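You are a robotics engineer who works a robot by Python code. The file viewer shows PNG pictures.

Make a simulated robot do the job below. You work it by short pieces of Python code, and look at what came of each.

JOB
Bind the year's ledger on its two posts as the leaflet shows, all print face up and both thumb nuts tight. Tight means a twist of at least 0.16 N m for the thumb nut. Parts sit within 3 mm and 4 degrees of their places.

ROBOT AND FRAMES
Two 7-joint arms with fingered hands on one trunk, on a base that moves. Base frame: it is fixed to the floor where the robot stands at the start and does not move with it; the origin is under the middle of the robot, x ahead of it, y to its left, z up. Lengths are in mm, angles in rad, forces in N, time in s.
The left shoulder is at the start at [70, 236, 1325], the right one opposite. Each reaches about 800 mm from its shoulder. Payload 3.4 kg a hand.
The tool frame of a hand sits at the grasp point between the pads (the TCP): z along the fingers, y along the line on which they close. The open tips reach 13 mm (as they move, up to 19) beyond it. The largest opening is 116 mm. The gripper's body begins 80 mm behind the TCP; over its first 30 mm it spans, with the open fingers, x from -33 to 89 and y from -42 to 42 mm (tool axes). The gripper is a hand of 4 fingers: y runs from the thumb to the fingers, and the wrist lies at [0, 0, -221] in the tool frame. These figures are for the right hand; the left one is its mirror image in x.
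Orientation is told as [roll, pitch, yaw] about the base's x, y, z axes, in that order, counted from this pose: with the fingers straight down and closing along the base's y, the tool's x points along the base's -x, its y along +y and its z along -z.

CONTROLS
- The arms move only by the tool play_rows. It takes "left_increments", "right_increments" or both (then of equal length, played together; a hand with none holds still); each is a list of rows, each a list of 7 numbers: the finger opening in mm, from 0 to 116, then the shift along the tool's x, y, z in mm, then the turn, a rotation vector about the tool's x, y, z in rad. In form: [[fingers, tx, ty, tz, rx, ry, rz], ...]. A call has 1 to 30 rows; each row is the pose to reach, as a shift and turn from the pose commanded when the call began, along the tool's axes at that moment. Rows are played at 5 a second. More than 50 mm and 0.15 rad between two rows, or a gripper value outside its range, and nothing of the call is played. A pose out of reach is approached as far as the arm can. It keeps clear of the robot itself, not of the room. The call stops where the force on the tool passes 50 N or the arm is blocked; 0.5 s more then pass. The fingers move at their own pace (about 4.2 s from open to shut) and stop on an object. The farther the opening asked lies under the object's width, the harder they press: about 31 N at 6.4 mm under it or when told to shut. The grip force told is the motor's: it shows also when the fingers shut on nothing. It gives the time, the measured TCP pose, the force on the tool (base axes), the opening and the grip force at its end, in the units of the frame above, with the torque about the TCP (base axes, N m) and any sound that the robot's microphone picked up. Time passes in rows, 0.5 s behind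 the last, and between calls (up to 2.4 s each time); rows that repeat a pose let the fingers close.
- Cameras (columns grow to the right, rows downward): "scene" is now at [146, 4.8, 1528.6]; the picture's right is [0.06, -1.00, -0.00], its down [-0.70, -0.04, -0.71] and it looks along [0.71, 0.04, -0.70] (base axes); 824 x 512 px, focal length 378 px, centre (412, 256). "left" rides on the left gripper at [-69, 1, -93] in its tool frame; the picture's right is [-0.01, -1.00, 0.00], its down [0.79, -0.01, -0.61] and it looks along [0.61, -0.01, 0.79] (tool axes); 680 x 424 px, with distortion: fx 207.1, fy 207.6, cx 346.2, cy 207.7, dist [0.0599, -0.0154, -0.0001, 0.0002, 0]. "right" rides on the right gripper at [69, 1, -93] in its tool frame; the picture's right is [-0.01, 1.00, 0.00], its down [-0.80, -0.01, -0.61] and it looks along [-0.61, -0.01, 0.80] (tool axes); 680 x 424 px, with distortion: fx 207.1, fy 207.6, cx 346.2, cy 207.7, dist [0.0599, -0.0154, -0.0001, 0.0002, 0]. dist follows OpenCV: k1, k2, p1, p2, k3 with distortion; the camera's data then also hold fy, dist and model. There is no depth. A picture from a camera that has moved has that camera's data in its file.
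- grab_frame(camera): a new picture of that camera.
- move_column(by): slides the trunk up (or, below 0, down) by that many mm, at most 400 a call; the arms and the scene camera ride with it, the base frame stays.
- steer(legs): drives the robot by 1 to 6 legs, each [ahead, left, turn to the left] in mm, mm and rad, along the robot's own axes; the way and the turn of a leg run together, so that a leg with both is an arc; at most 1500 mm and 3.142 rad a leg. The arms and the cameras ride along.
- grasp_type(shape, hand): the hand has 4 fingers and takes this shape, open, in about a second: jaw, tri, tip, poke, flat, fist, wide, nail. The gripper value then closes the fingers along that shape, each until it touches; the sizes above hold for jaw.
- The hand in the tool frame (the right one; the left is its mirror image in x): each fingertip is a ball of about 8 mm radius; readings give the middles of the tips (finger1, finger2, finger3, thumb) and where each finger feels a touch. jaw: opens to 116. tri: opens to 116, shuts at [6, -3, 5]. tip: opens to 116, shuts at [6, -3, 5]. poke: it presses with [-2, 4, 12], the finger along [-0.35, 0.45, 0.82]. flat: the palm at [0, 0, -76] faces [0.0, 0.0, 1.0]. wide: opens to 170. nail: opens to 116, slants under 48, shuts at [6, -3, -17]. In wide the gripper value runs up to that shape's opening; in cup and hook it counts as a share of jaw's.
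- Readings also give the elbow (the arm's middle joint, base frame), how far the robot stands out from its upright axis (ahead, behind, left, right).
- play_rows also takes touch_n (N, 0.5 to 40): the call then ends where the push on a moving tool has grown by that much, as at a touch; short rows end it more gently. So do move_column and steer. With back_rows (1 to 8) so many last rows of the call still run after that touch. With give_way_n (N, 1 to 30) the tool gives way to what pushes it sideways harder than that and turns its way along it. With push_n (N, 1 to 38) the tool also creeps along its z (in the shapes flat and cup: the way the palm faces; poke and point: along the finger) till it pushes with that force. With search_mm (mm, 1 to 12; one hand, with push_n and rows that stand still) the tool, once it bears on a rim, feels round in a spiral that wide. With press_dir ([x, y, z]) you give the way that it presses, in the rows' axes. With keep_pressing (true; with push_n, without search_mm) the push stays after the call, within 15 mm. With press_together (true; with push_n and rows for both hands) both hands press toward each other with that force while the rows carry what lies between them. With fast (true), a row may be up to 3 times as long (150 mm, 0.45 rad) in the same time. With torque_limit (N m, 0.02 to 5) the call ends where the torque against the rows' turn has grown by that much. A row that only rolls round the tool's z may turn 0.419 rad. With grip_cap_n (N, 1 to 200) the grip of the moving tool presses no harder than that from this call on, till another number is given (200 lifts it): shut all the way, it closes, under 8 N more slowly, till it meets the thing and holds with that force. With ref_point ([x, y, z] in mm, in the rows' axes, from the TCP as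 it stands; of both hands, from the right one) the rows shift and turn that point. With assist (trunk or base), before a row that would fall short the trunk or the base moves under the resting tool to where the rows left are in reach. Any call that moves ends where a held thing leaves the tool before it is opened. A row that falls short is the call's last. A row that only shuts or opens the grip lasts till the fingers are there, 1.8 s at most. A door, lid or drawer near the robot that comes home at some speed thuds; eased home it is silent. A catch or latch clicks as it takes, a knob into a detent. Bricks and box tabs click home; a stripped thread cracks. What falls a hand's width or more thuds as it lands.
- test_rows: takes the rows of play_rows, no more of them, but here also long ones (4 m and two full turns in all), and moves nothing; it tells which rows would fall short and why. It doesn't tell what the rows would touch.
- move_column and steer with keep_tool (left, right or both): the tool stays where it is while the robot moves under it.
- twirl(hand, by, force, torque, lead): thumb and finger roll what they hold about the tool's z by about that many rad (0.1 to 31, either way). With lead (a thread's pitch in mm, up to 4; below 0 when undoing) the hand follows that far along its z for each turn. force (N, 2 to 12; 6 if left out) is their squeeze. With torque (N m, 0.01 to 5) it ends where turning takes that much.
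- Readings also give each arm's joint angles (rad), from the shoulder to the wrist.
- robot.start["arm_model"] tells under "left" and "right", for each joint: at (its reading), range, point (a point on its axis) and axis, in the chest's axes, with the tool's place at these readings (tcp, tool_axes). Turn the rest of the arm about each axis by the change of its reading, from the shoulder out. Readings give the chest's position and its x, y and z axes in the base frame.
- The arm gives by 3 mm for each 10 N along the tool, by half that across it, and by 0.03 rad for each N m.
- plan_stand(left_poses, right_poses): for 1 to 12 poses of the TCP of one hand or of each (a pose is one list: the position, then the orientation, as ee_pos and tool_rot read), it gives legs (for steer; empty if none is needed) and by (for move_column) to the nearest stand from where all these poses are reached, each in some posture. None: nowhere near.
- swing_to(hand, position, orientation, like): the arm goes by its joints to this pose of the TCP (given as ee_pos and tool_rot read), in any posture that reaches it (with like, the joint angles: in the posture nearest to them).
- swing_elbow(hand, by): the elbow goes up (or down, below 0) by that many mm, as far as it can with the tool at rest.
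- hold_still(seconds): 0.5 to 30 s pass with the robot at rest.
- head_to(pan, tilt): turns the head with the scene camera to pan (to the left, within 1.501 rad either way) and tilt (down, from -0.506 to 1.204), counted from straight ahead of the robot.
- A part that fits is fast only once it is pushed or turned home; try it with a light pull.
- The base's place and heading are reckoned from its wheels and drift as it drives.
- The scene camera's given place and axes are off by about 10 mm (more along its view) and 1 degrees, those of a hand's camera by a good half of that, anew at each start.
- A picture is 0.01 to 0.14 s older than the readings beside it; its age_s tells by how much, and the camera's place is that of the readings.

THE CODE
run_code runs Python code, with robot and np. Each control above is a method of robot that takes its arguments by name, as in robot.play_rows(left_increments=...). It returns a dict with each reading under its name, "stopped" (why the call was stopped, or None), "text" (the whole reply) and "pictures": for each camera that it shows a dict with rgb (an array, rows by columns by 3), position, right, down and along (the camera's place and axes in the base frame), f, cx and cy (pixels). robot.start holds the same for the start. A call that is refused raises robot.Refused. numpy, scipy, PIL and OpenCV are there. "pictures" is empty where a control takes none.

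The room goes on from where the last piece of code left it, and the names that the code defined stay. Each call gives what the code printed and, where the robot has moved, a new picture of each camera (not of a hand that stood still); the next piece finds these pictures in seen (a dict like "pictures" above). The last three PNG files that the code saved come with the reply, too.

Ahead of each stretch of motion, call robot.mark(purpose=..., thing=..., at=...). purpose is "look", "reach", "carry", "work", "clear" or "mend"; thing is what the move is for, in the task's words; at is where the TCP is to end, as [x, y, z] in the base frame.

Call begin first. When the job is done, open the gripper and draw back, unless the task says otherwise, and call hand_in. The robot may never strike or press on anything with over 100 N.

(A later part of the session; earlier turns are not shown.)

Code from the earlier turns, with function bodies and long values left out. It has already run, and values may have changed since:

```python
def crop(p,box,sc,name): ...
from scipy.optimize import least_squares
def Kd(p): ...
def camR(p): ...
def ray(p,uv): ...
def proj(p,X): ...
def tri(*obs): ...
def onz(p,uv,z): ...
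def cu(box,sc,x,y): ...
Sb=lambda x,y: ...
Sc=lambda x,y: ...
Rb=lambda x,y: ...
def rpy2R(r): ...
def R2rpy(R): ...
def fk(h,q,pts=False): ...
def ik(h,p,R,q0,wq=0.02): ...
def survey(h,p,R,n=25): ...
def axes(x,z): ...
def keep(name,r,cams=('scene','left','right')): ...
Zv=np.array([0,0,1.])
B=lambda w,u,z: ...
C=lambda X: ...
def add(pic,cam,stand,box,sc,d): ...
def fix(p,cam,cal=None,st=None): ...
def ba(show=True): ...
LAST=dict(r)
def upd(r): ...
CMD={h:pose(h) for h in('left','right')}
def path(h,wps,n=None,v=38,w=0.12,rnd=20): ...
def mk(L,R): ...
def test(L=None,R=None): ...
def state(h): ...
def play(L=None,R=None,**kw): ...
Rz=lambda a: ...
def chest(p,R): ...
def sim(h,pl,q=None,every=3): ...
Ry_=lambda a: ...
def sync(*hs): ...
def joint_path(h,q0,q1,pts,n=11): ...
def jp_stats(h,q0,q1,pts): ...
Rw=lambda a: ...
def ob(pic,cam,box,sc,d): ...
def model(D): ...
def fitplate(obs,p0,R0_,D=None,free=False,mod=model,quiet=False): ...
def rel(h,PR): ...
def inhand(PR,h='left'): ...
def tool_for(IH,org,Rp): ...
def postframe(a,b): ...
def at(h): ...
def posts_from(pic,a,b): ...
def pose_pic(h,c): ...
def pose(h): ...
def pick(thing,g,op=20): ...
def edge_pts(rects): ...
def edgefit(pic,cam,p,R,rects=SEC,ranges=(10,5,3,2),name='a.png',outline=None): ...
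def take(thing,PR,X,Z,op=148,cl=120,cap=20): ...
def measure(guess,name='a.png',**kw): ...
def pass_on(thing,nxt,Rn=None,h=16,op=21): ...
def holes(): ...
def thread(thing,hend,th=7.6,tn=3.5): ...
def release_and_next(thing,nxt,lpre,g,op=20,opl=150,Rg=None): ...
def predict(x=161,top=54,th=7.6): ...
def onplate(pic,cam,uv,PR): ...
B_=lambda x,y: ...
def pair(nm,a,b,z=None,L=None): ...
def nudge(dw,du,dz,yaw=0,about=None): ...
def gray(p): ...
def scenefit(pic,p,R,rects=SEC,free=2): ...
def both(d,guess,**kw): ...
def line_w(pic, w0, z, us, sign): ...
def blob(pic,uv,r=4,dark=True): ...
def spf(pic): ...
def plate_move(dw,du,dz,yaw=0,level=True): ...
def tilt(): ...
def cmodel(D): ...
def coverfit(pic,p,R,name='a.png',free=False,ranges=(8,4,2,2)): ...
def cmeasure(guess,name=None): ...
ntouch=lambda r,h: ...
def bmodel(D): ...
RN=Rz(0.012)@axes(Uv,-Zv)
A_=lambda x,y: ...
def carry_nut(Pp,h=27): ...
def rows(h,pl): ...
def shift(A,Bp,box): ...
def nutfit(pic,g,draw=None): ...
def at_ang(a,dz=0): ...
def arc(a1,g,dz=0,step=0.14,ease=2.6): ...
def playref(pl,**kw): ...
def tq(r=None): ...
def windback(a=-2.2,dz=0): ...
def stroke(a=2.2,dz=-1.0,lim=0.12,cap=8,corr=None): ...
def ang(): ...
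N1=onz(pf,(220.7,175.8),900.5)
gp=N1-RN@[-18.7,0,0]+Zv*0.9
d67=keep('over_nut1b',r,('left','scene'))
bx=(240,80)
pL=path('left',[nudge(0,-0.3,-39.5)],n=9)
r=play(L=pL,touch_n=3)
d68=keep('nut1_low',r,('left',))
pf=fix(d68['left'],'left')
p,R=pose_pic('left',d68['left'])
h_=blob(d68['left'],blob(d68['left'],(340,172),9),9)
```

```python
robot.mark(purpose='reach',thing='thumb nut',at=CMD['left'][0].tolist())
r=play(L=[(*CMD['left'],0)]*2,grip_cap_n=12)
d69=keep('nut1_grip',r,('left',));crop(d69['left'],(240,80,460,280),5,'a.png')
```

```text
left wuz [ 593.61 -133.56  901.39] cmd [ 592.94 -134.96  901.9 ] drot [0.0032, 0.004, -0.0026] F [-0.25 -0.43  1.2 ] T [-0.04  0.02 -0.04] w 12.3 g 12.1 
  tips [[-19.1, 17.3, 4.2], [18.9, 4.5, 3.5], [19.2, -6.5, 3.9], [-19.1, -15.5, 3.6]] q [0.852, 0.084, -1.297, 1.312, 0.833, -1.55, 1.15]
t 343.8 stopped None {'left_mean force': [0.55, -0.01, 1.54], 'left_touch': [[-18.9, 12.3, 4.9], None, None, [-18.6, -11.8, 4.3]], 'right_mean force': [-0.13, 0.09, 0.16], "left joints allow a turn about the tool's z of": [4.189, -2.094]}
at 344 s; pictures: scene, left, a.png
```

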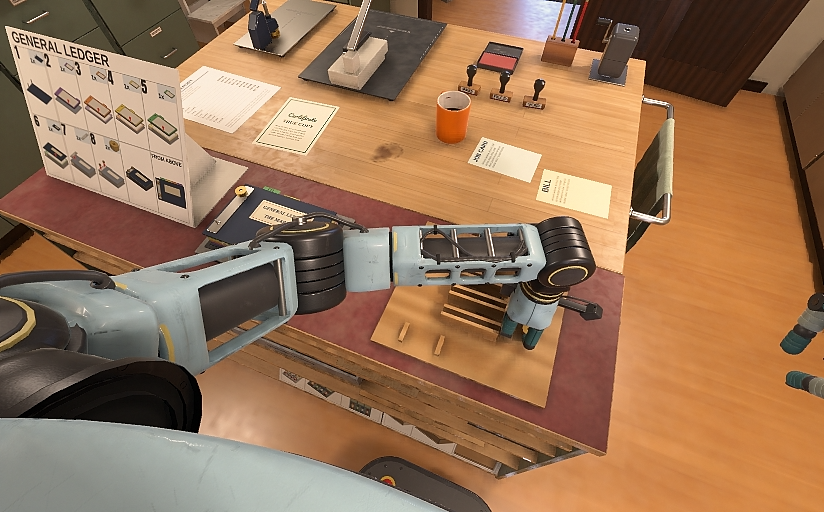

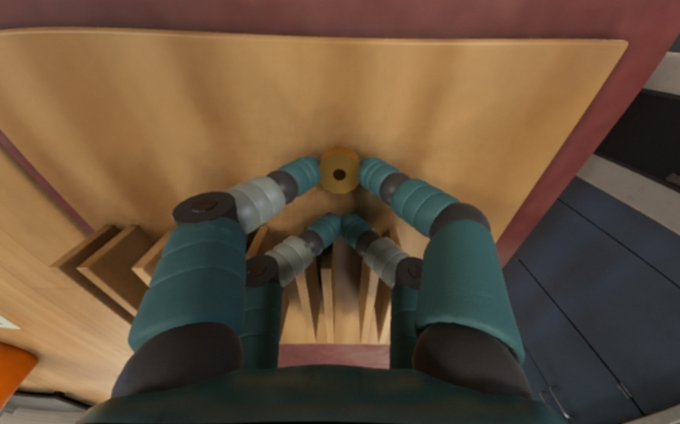

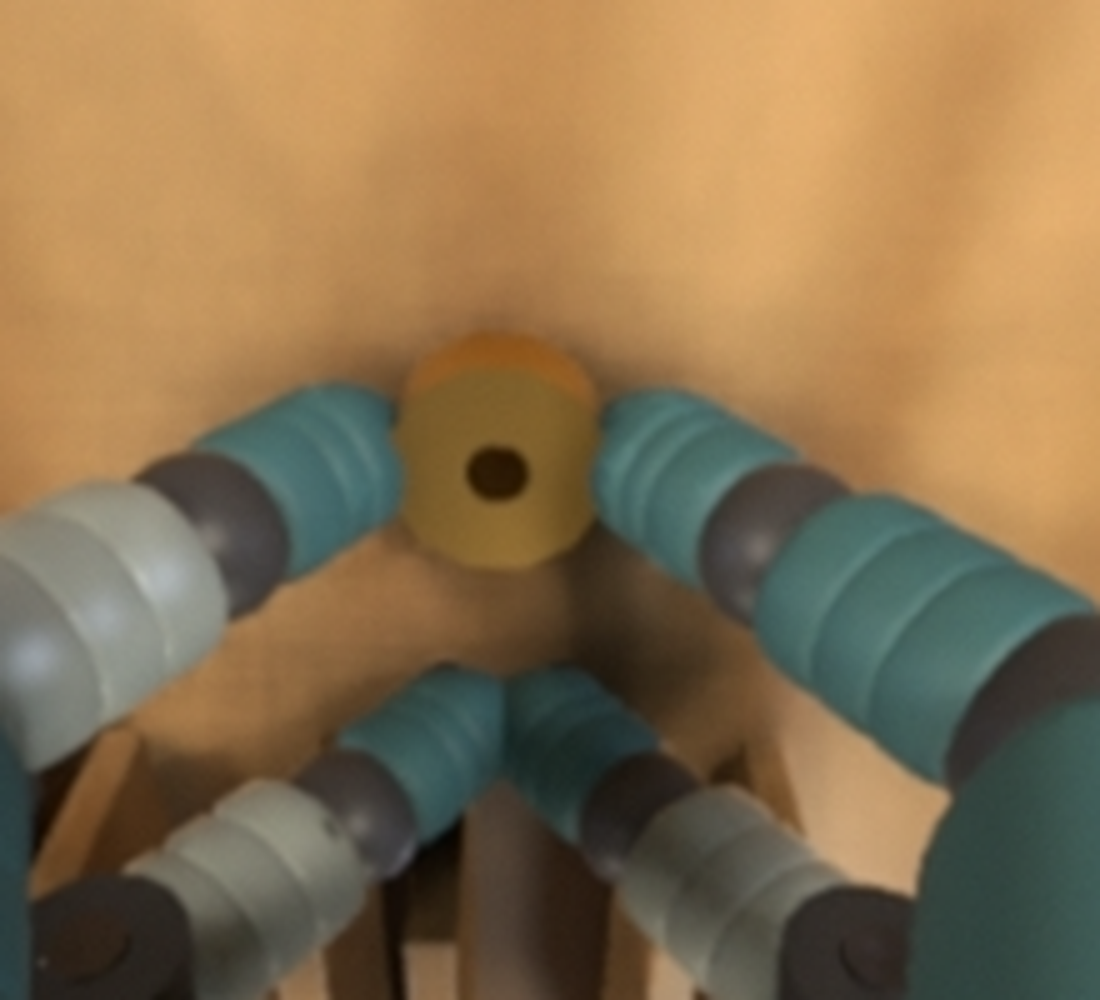

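```python
sync('left');p,R=CMD['left'];A0=-2.8;Ra=Rz(-A0)@RN;Rm=Rz(1.75)@RN
P1n=B(565.3,455.2,944.7);hv=P1n-Ra@[-19.2,0,13]+Zv*27
pL=path('left',[(p+B(0,-3,36),R,0),(p+B(0,-6,80),R,0),(B(585,240,1005),Rm,0),(hv+Zv*14,Ra,0),(hv,Ra,0)],v=28,w=0.125,rnd=10)
t=robot.test_rows(**mk(pL,None))['text'];print(len(pL),t);assert 'short' not in t and len(pL)<=30
robot.mark(purpose='carry',thing='thumb nut',at=(hv-Zv*32).tolist())
r=play(L=pL)
d70=keep('nut1_post',r,('left','scene'));crop(d70['left'],(160,60,440,260),5,'a.png')
```

```text
28 every row is in reach
left fingertips at the last pose, as now bent (base frame): [[599.0, 392.0, 979.0], [594.0, 353.0, 979.0], [603.0, 348.0, 979.0], [629.0, 378.0, 979.0]]
left wuz [559.34 438.57 982.26] cmd [559.09 437.03 984.7 ] drot [-0.0036, 0.0047, 0.0001] F [-0.3  -0.04  0.5 ] T [-0.01 -0.02  0.01] w 12.3 g 12.2 
  tips [[-19.1, 17.3, 4.2], [18.9, 4.5, 3.5], [19.2, -6.5, 3.9], [-19.1, -15.5, 3.6]] q [0.063, 1.454, -0.321, 1.531, 1.464, -1.312, 2.812]
t 350.9 stopped None {'left_touch': [[-20.0, 10.8, 4.0], None, None, [-19.3, -10.5, 4.3]], "left joints allow a turn about the tool's z of": [5.76, -0.175]}
at 351 s; pictures: scene, left, a.png
```

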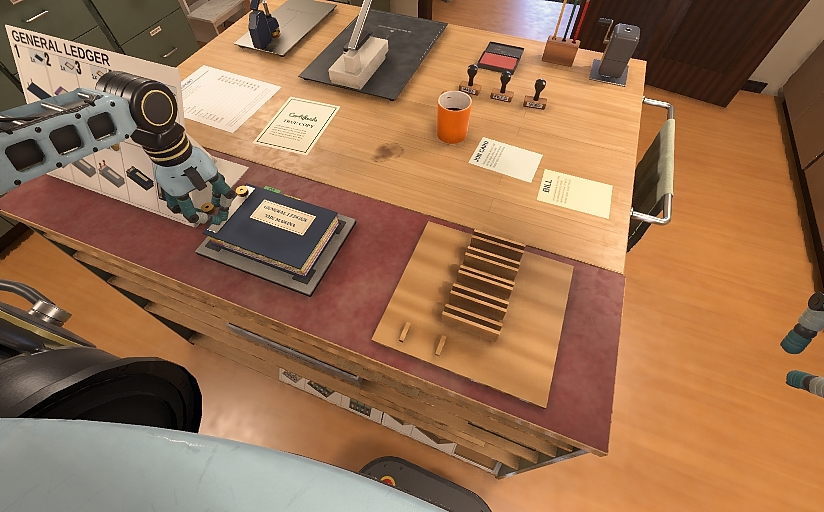

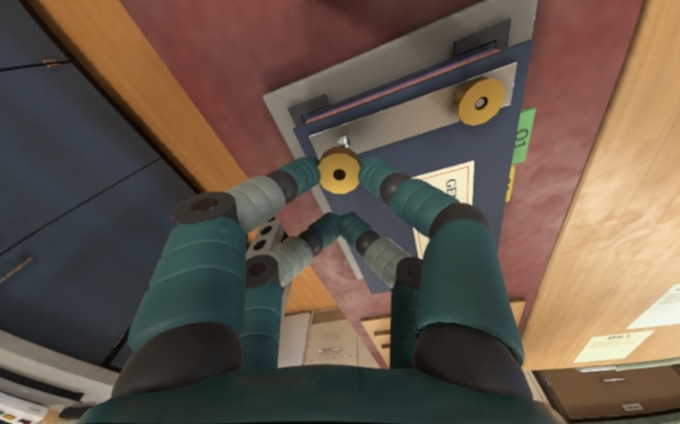

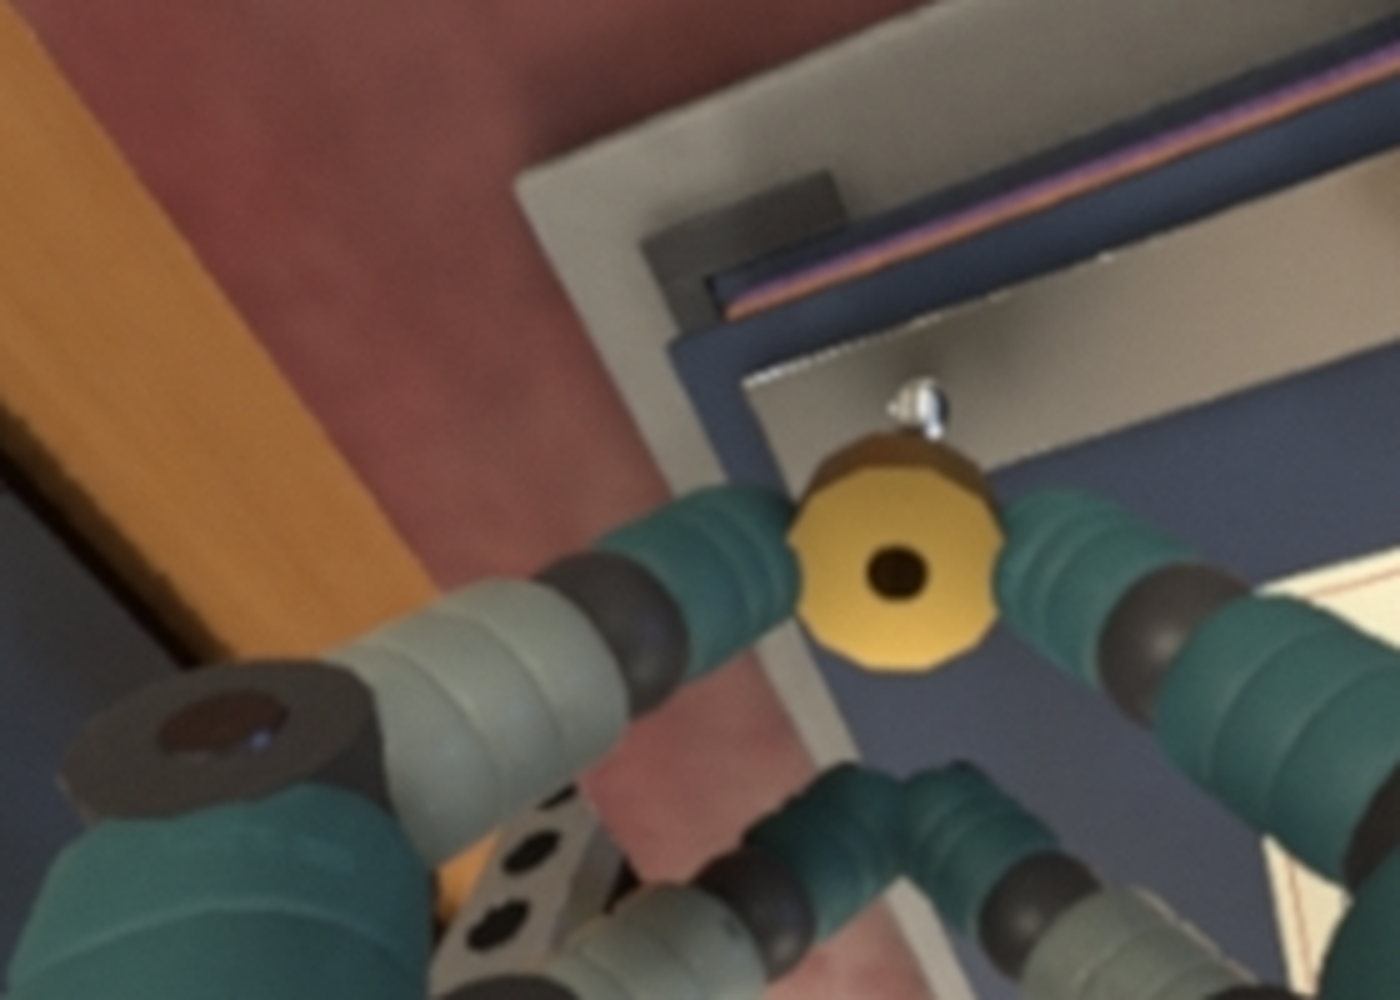

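```python
print('elbow',C(np.array(LAST['left_elbow'])))
pic=d70['left'];pf=fix(pic,'left');p,R=pose_pic('left',pic)
n_=nutfit(pic,[-19,0,0.5]);f_=nutfit(pic,R.T@(B(645.3,456,947.3)-p))
N=p+R@(n_+[0,0,12]);bx=(160,60)
print('N',C(N),'far nut',C(p+R@f_-N))
for z in(932,933,934,935): print(z,'post',C(onz(pf,cu(bx,5,919,407),z)-N),'b',C(onz(pf,cu(bx,5,742,384),z)-N),'d',C(onz(pf,(516.8,62.3),z)-N),'far',C(onz(pf,proj(pf,p+R@f_)[0],z+12)-N))
crop(pic,(290,40,540,200),5.6,'a.png');crop(pic,(320,120,370,160),24,'b.png')
```

```text
elbow [ 263.73  411.53 1287.7 ]
nut tool [-18.92  -0.2   -0.09] hole [-19.12  -0.21  -0.09] phase 19.9 n 96 rms 0.66 wuz [565.66 456.41 982.26]
nut tool [-44.85 -76.01  33.68] hole [-44.86 -76.77  33.68] phase 6.5 n 96 rms 0.10 wuz [645.63 456.27 948.15]
N [565.61 456.36 970.26] far nut [ 80.02  -0.09 -22.11]
932 post [  0.9   -1.74 -38.26] b [-21.21   8.54 -38.26] d [103.95   9.59 -38.26] far [ 82.01  -1.63 -26.26]
933 post [  1.03  -1.4  -37.26] b [-20.93   8.81 -37.26] d [103.36   9.85 -37.26] far [ 81.53  -1.26 -25.26]
934 post [  1.16  -1.05 -36.26] b [-20.64   9.08 -36.26] d [102.77  10.11 -36.26] far [ 81.05  -0.89 -24.26]
935 post [  1.29  -0.71 -35.26] b [-20.36   9.35 -35.26] d [102.17  10.37 -35.26] far [ 80.57  -0.52 -23.26]
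at 351 s; pictures: a.png, b.png
```

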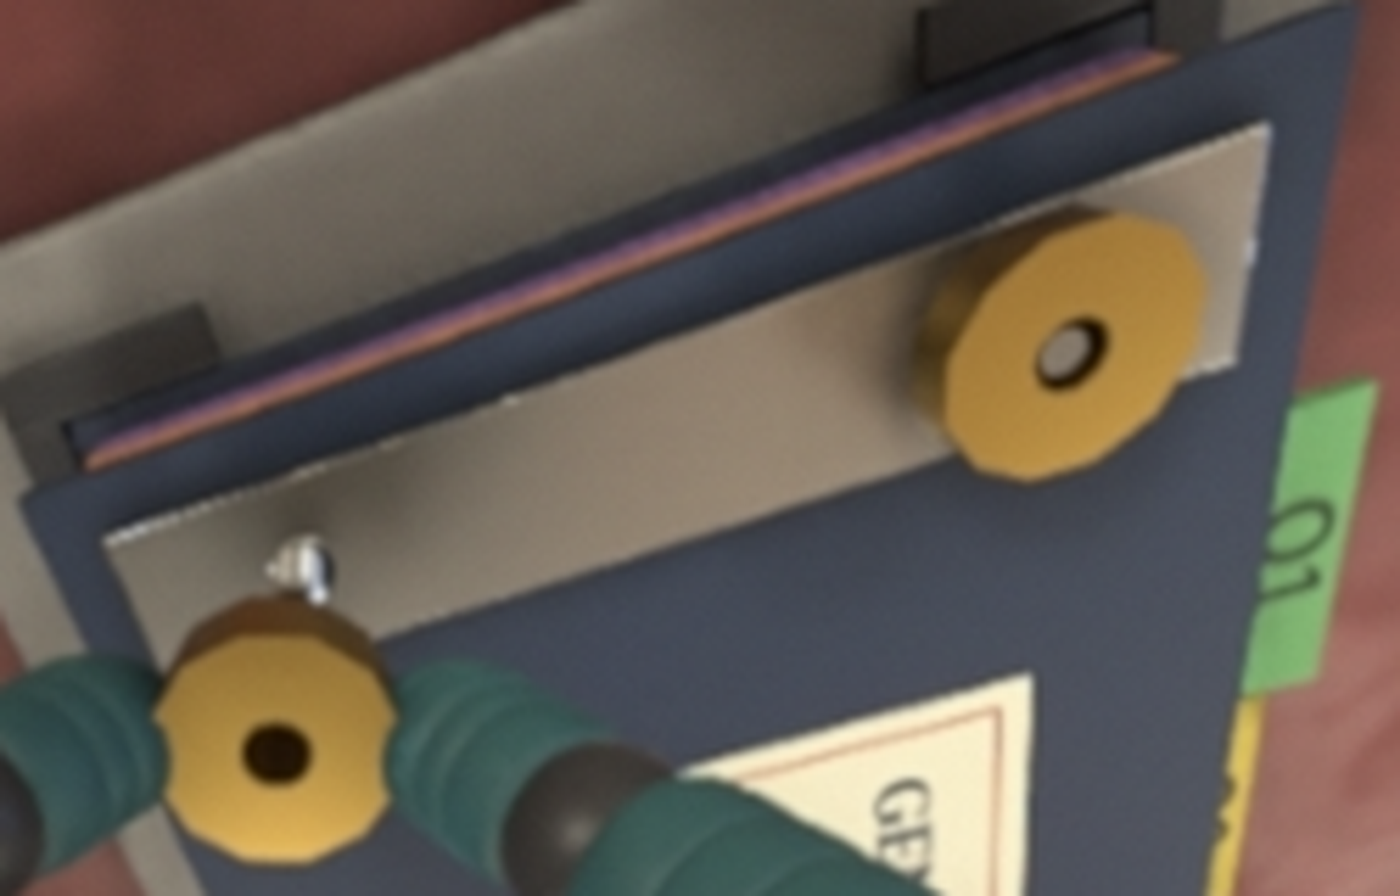

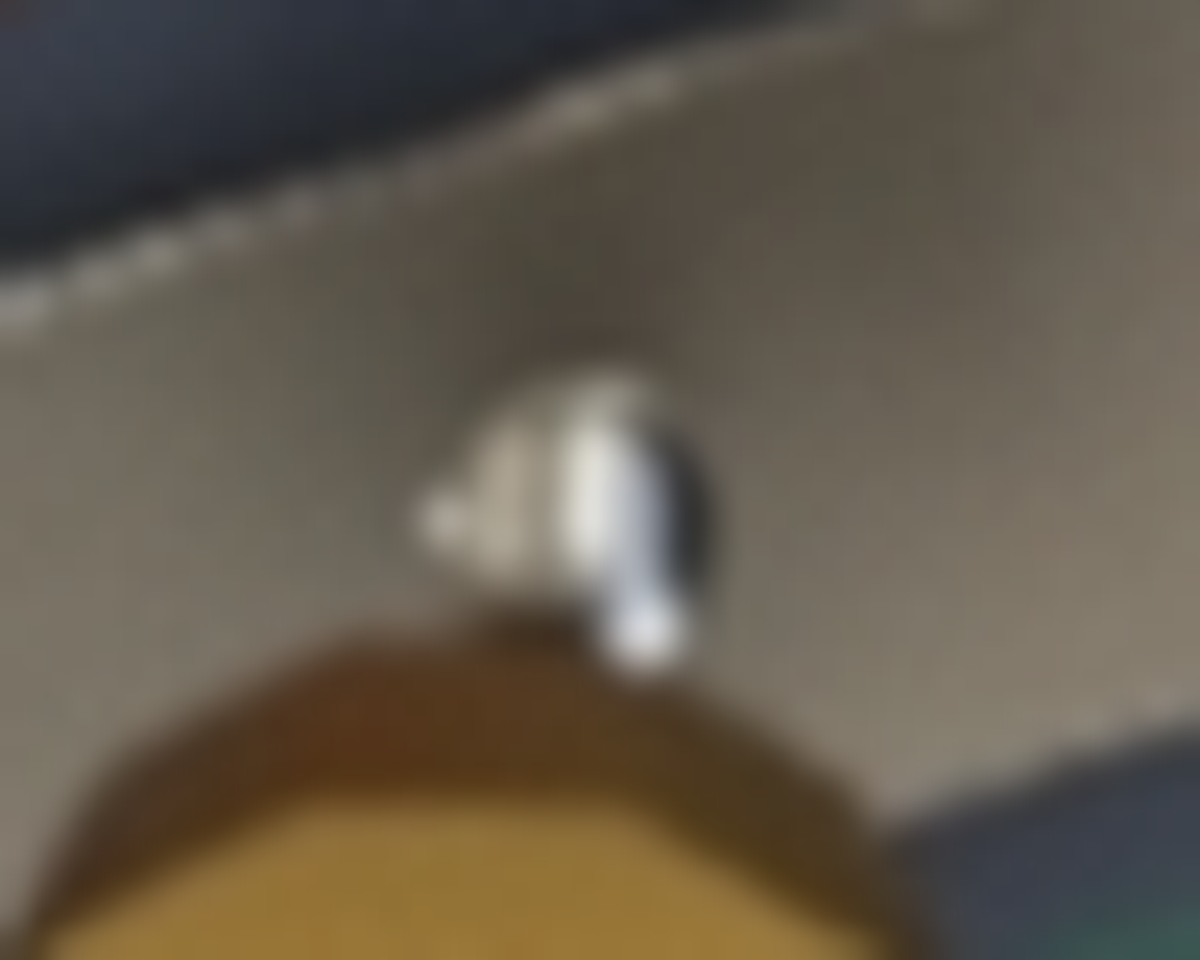

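```python
robot.mark(purpose='carry',thing='thumb nut',at=nudge(1.0,-1.1,-32)[0].tolist())
r=play(L=path('left',[nudge(1.0,-1.1,-22.5)],n=6))
d71=keep('nut1_low2',r,('left','scene'))
pic=d71['left'];pf=fix(pic,'left');p,R=pose_pic('left',pic)
n_=nutfit(pic,[-19,0,0.5]);f_=nutfit(pic,R.T@(B(645.3,456,947.3)-p))
N=p+R@(n_+[0,0,12]);print('N',C(N),'far nut',C(p+R@f_-N))
crop(pic,(290,50,570,210),5,'a.png')
```

```text
left wuz [558.53 433.75 959.99] cmd [560.09 435.93 962.2 ] drot [-0.0035, 0.0056, 0.0034] F [-0.44 -0.56 -0.1 ] T [ 0.01 -0.02  0.02] w 12.3 g 11.6 
  tips [[-19.1, 17.3, 4.2], [18.9, 4.5, 3.5], [19.2, -6.5, 3.9], [-19.1, -15.5, 3.6]] q [0.079, 1.389, -0.342, 1.501, 1.407, -1.302, 2.812]
t 352.4 stopped None {'left_touch': [[-18.7, 11.0, 4.1], None, None, [-18.5, -11.0, 4.6]], "left joints allow a turn about the tool's z of": [5.76, -0.175]}
nut tool [-19.18  -0.21  -0.58] hole [-19.36  -0.05  -0.58] phase 19.9 n 96 rms 0.68 wuz [564.88 451.85 960.46]
nut tool [-46.48 -75.07  11.42] hole [-46.31 -75.97  11.41] phase 6.7 n 96 rms 0.08 wuz [644.47 453.67 948.04]
N [564.82 451.8  948.46] far nut [79.66  1.87 -0.42]
at 352 s; pictures: scene, left, a.png
```

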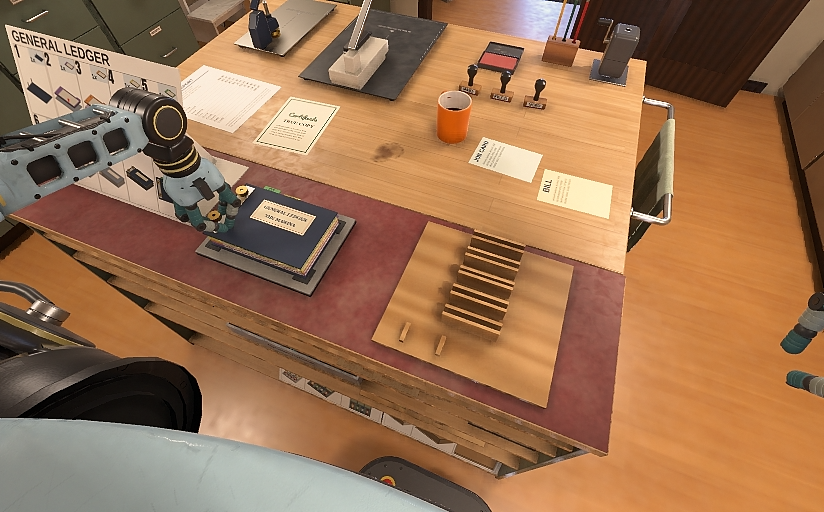

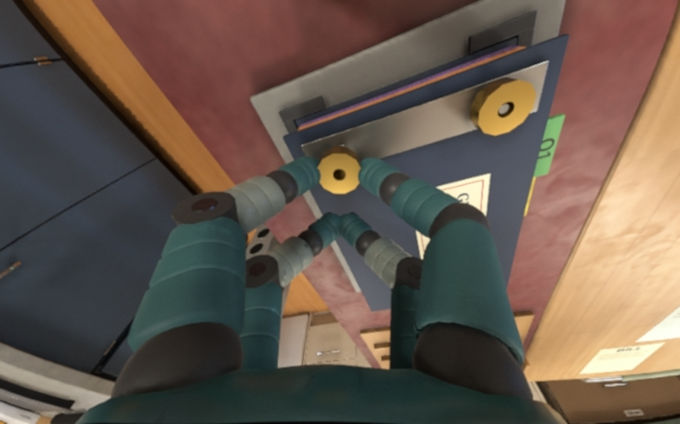

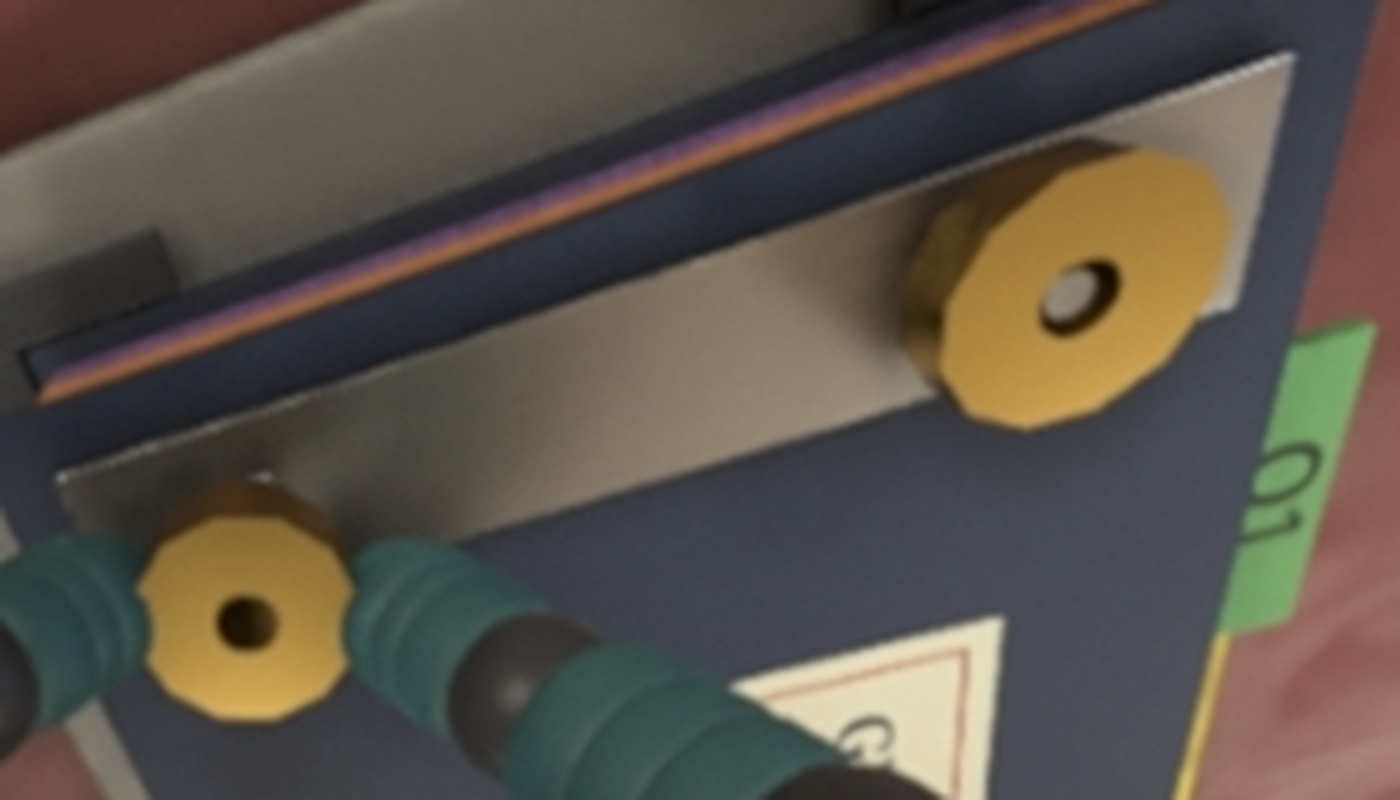

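```python
for d,b_,d_ in((d70,cu((290,40),5.6,103,541),cu((290,40),5.6,1271,123)),(d71,cu((290,50),5,55,479),cu((290,50),5,1294,53))):
    pic=d['left'];pf=fix(pic,'left');p,R=pose_pic('left',pic);N=p+R@[-18.6,-0.2,12.5]
    z=least_squares(lambda z:np.linalg.norm(onz(pf,b_,z[0])-onz(pf,d_,z[0]))-123.4,[930]).x[0]
    f_=nutfit(pic,R.T@(B(645.3,456,947.3)-p))
    print(z,'b',C(onz(pf,b_,z)-N),'d',C(onz(pf,d_,z)-N),'far',C(onz(pf,proj(pf,p+R@f_)[0],z+12)-N))
    if d is d70: print('post',C(onz(pf,cu((320,120),24,570,510),z)-N))
```

```text
nut tool [-44.85 -76.01  33.68] hole [-44.86 -76.77  33.68] phase 6.5 n 96 rms 0.10 wuz [645.63 456.27 948.15]
934.0220410149334 b [-20.48   9.51 -35.64] d [102.92  10.56 -35.64] far [ 81.15  -0.57 -23.64]
post [  1.27  -0.63 -35.64]
nut tool [-46.48 -75.07  11.42] hole [-46.31 -75.97  11.41] phase 6.7 n 96 rms 0.08 wuz [644.47 453.67 948.04]
933.7982215800554 b [-20.59  11.77 -13.59] d [102.8   12.67 -13.59] far [81.16  1.45 -1.59]
at 352 s; pictures: none, as the robot has not moved
```

```python
pL=[nudge(0.9,0.9,-0.6),nudge(0.9,0.9,-1.4)]+[nudge(0.9,0.9,-1.4-0.8*k) for k in range(1,14)]
robot.mark(purpose='carry',thing='thumb nut',at=pL[-3][0].tolist())
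r=play(L=pL,touch_n=2.0)
d72=keep('nut1_on',r,('left','scene'))
pic=d72['left'];pf=fix(pic,'left');p,R=pose_pic('left',pic)
n_=nutfit(pic,[-19,0,0.5]);f_=nutfit(pic,R.T@(B(645.3,456,947.3)-p))
N=p+R@(n_+[0,0,12]);print('N',C(N),'far nut',C(p+R@f_-N))
crop(pic,(290,50,570,210),5,'a.png')
```

```text
left wuz [559.19 437.65 951.82] cmd [559.19 437.65 951.82] drot [0.0, 0.0, 0.0] F [-1.45  0.33  0.3 ] T [-0.02 -0.    0.02] w 12.2 g 11.6 
  tips [[-19.1, 17.3, 4.2], [18.9, 4.5, 3.5], [19.2, -6.5, 3.9], [-19.1, -15.5, 3.6]] q [0.094, 1.358, -0.351, 1.477, 1.381, -1.304, 2.8]
t 355.7 stopped stopped in row 14 (left hand): the force on the tool changed by as much as was asked; the commanded pose now lies on the row's line, as far along as the tool got {'left_touch': [[-18.8, 10.3, 4.0], None, None, [-18.7, -11.0, 4.4]], "left joints allow a turn about the tool's z of": [5.76, -0.175], 'stopped in row 14 (left hand)': "the force on the tool changed by as much as was asked; the commanded pose now lies on the row's line, as far along as the tool got"}
nut tool [-18.97  -0.08  -0.75] hole [-19.27  -0.09  -0.75] phase 19.7 n 96 rms 0.66 wuz [565.33 455.6  952.46]
nut tool [-44.51 -74.85   3.65] hole [-44.28 -75.83   3.65] phase 6.7 n 96 rms 0.07 wuz [644.33 455.85 947.72]
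N [565.28 455.54 940.46] far nut [79.04  0.31  7.26]
at 356 s; pictures: scene, left, a.png
```

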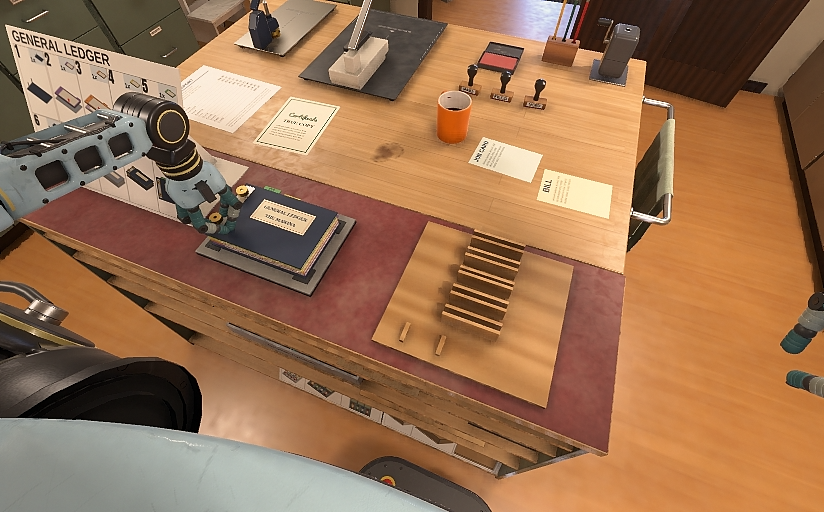

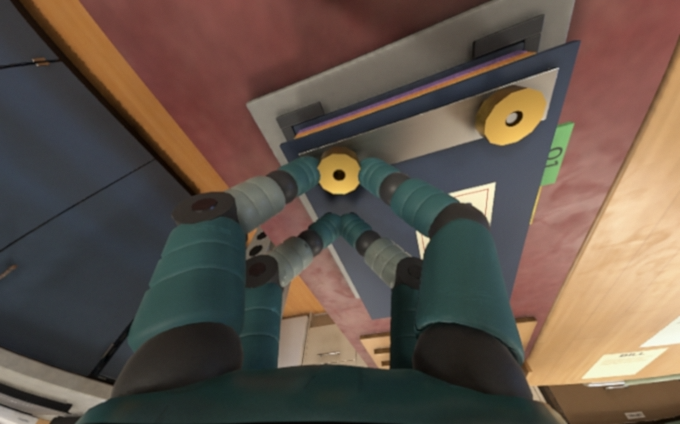

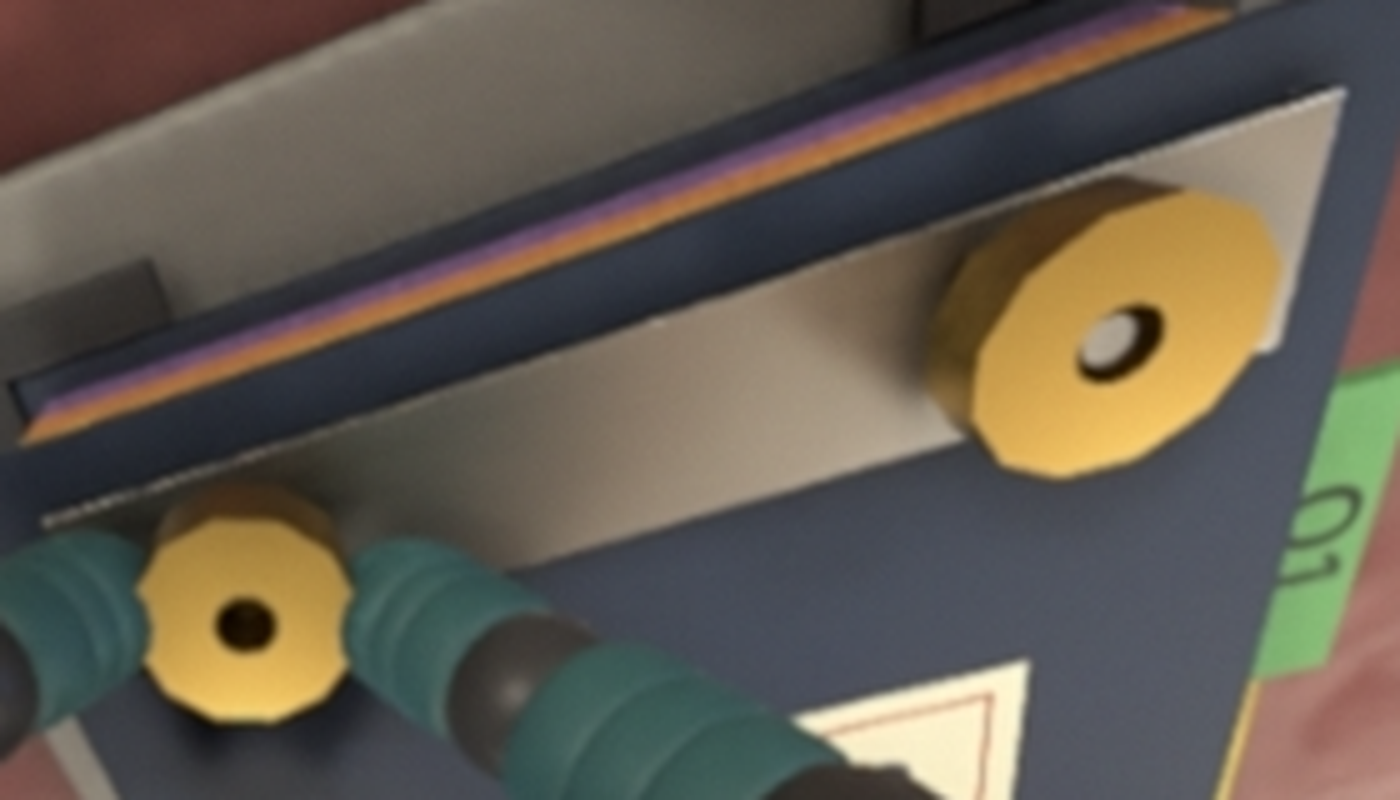

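```python
p,R=CMD['left'];AX=p+R@[-18.9,0,0]+B(-0.1,0,0);AX[2]=p[2]
pL=arc(2.1,0,dz=-1.1,step=0.19);print(len(pL))
robot.mark(purpose='work',thing='thumb nut',at=pL[-1][0].tolist())
r=playref(pL,fast=True,torque_limit=0.15)
d73=keep('n1s1',r,('left','scene'));nutfit(d73['left'],[-19,0,0.5]);print('elbow',C(np.array(LAST['left_elbow'])))
crop(d73['left'],(240,80,460,240),5,'a.png')
```

```text
28
left wuz [583.47 445.49 951.62] cmd [581.82 446.06 950.72] drot [-0.0022, -0.0041, 0.0001] F [-1.18  1.47  1.7 ] T [ 0.    0.07 -0.01] w 11.7 g 11.6 
  tips [[-18.5, 15.6, 4.3], [18.9, 4.5, 3.5], [19.2, -6.5, 3.9], [-19.1, -15.5, 3.6]] q [0.321, 1.283, -0.506, 1.358, 1.333, -1.347, -2.154]
t 362.0 stopped None Tnut 0.003 {'left_touch': [[-19.0, 11.8, 4.9], None, None, [-18.6, -11.5, 3.8]], "left joints allow a turn about the tool's z of": [0.873, -5.236]}
nut tool [-19.04  -0.36   0.44] hole [-19.14  -0.28   0.44] phase 8.9 n 92 rms 0.67 wuz [567.1  455.21 951.09]
elbow [ 286.34  399.45 1246.4 ]
at 362 s; pictures: scene, left, a.png
```

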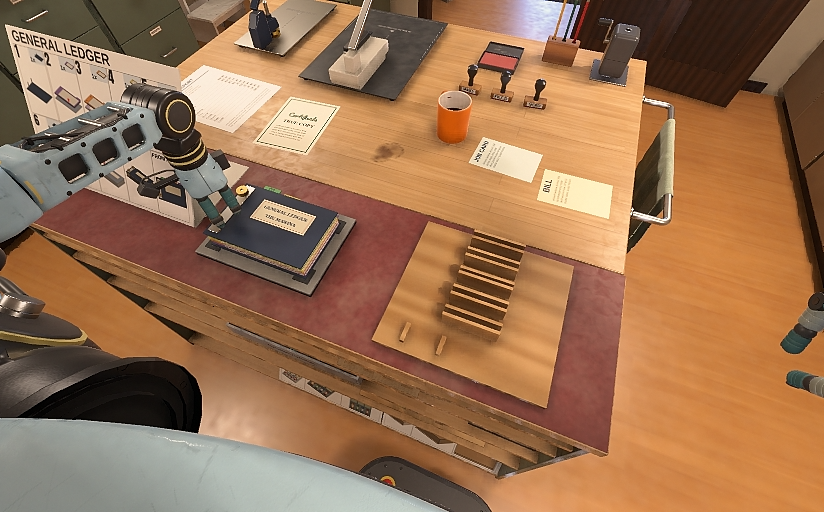

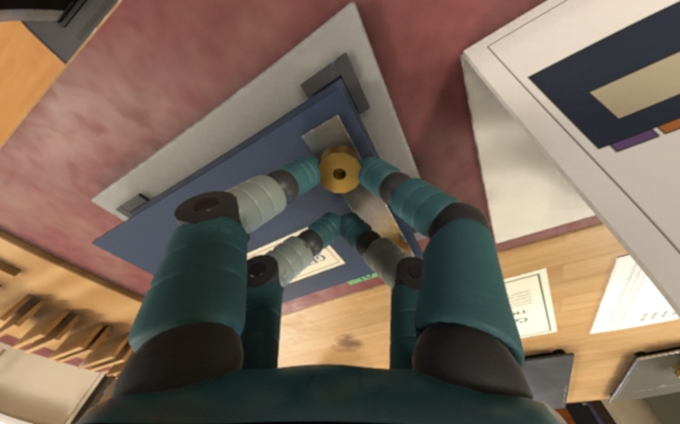

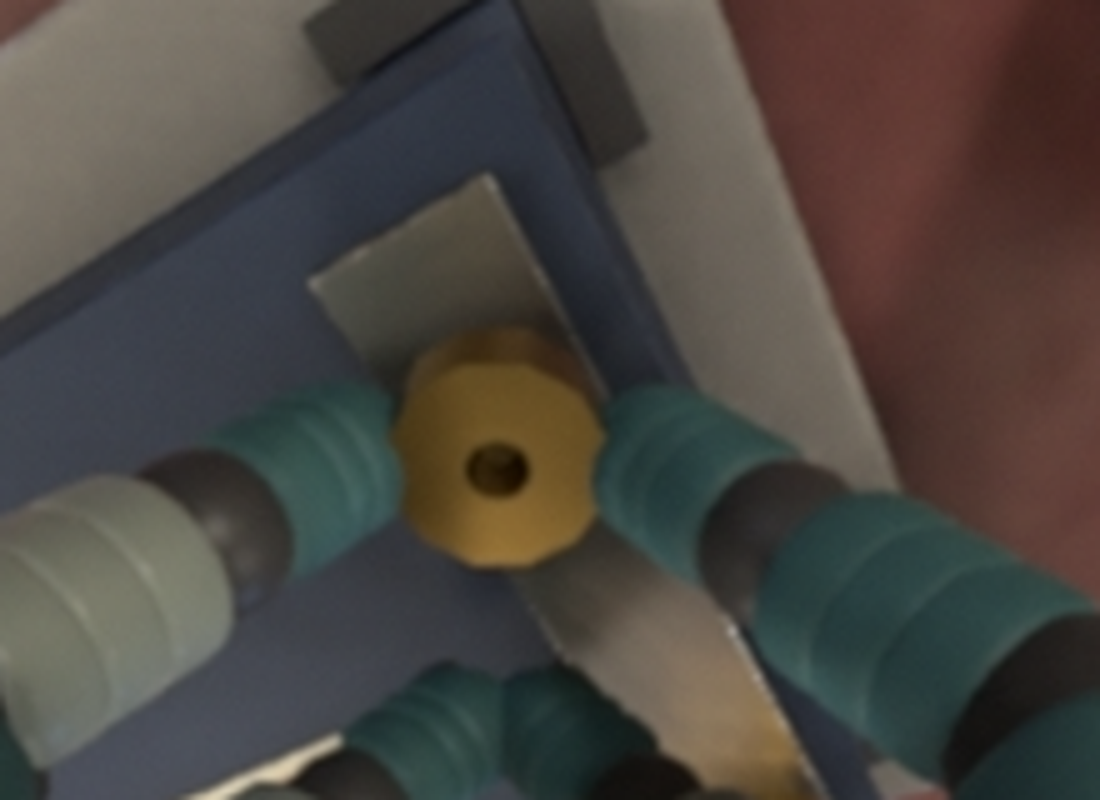

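```python
def cycle(dz,lim=0.13):
    n_,da=windback(a=-2.5);p,R=pose_pic('left',da['left']);f_=nutfit(da['left'],R.T@(B(645.3,456,947.3)-p))
    e=n_[:2]-[-19.2,-0.3];print('off',e,'above far nut %.2f'%((R@(n_-f_))[2]),'touch',da['r'].get('left_touch'))
    crop(da['left'],(280,20,560,220),5,'a.png')
    assert np.abs(e).max()<1.4 and not da['r'].get('left_touch')
    r,db=stroke(a=2.4,dz=dz,cap=12,lim=lim);crop(db['left'],(240,80,460,240),5,'b.png');print();return r
r=cycle(-0.5)
if not r['stopped']: r=cycle(-0.3)
```

```text
left wuz [554.76 438.93 951.36] cmd [553.83 440.04 950.72] drot [0.0014, 0.0006, -0.001] F [-0.69 -0.08  0.7 ] T [-0.    0.02  0.02] w 31.4 g 0.1 
  tips [[-19.5, 22.6, 5.1], [19.1, 23.1, 5.0], [19.5, -22.8, 3.4], [-18.1, -22.8, 3.8]] q [0.049, 1.393, -0.346, 1.496, 1.403, -1.265, 2.503]
t 367.2 stopped None Tnut 0.010 {"left joints allow a turn about the tool's z of": [5.411, -0.524]}
nut tool [-19.41  -0.17  -0.57] hole [-19.58   0.02  -0.57] phase 9.9 n 96 rms 0.09 wuz [566.34 454.51 951.94]
nut tool [-66.47 -63.72   3.07] hole [-66.21 -65.03   3.07] phase 8.0 n 96 rms 0.06 wuz [645.41 455.04 948.23]
off [-0.21  0.13] above far nut 3.71 touch None
left wuz [579.65 440.1  950.11] cmd [578.27 441.56 950.22] drot [0.0015, 0.0002, -0.0009] F [ 0.33 -1.87  0.5 ] T [0.02 0.01 0.05] w 17.8 g 5.3 
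  tips [[-18.6, 16.9, 5.0], [19.6, 9.1, 1.9], [18.9, -10.1, 1.6], [-19.1, -17.4, 4.2]] q [0.309, 1.299, -0.52, 1.384, 1.344, -1.33, -2.431]
t 374.3 stopped None Tnut 0.030 {'left_touch': [[-20.3, 11.4, 4.8], None, None, [-19.5, -10.8, 4.3]], "left joints allow a turn about the tool's z of": [0.524, -6.283]}
nut tool [-19.92  -0.11  -0.38] hole [-20.14  -0.1   -0.38] phase 2.8 n 96 rms 0.23 wuz [566.12 454.72 950.51]

left wuz [555.05 440.52 950.16] cmd [553.83 440.04 950.22] drot [-0.0009, -0.004, -0.002] F [0.44 0.56 0.3 ] T [0.01 0.   0.02] w 31.1 g 0.1 
  tips [[-18.9, 23.0, 3.9], [19.8, 23.5, 5.2], [19.4, -23.2, 5.1], [-17.7, -23.2, 4.3]] q [0.017, 1.386, -0.307, 1.497, 1.4, -1.267, 2.498]
t 379.7 stopped None Tnut 0.020 {"left joints allow a turn about the tool's z of": [5.411, -0.524]}
nut tool [-19.22   0.12  -0.87] hole [-19.39   0.35  -0.88] phase 2.2 n 96 rms 0.09 wuz [566.29 456.1  951.07]
nut tool [-66.32 -63.41   2.35] hole [-66.09 -64.69   2.36] phase 6.8 n 96 rms 0.06 wuz [645.39 456.59 948.17]
off [-0.02  0.42] above far nut 2.91 touch None
left wuz [579.52 441.95 949.19] cmd [578.27 441.56 949.92] drot [0.0001, -0.0047, -0.0038] F [-0.07 -1.12 -0.6 ] T [-0.02 -0.01  0.03] w 16.2 g 12.1 
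  tips [[-19.7, 16.2, 3.8], [19.3, 6.2, 1.6], [18.3, -6.6, 1.1], [-19.0, -15.8, 3.8]] q [0.291, 1.304, -0.503, 1.391, 1.347, -1.325, -2.435]
t 386.8 stopped None Tnut 0.014 {'left_touch': [[-18.7, 10.3, 2.8], None, None, [-19.2, -10.7, 4.6]], "left joints allow a turn about the tool's z of": [0.524, -6.283]}
nut tool [-19.04  -0.33  -0.46] hole [-19.41  -0.37  -0.46] phase 24.5 n 96 rms 0.55 wuz [566.78 456.11 949.6 ]
at 387 s; pictures: scene, left, a.png, b.png
```

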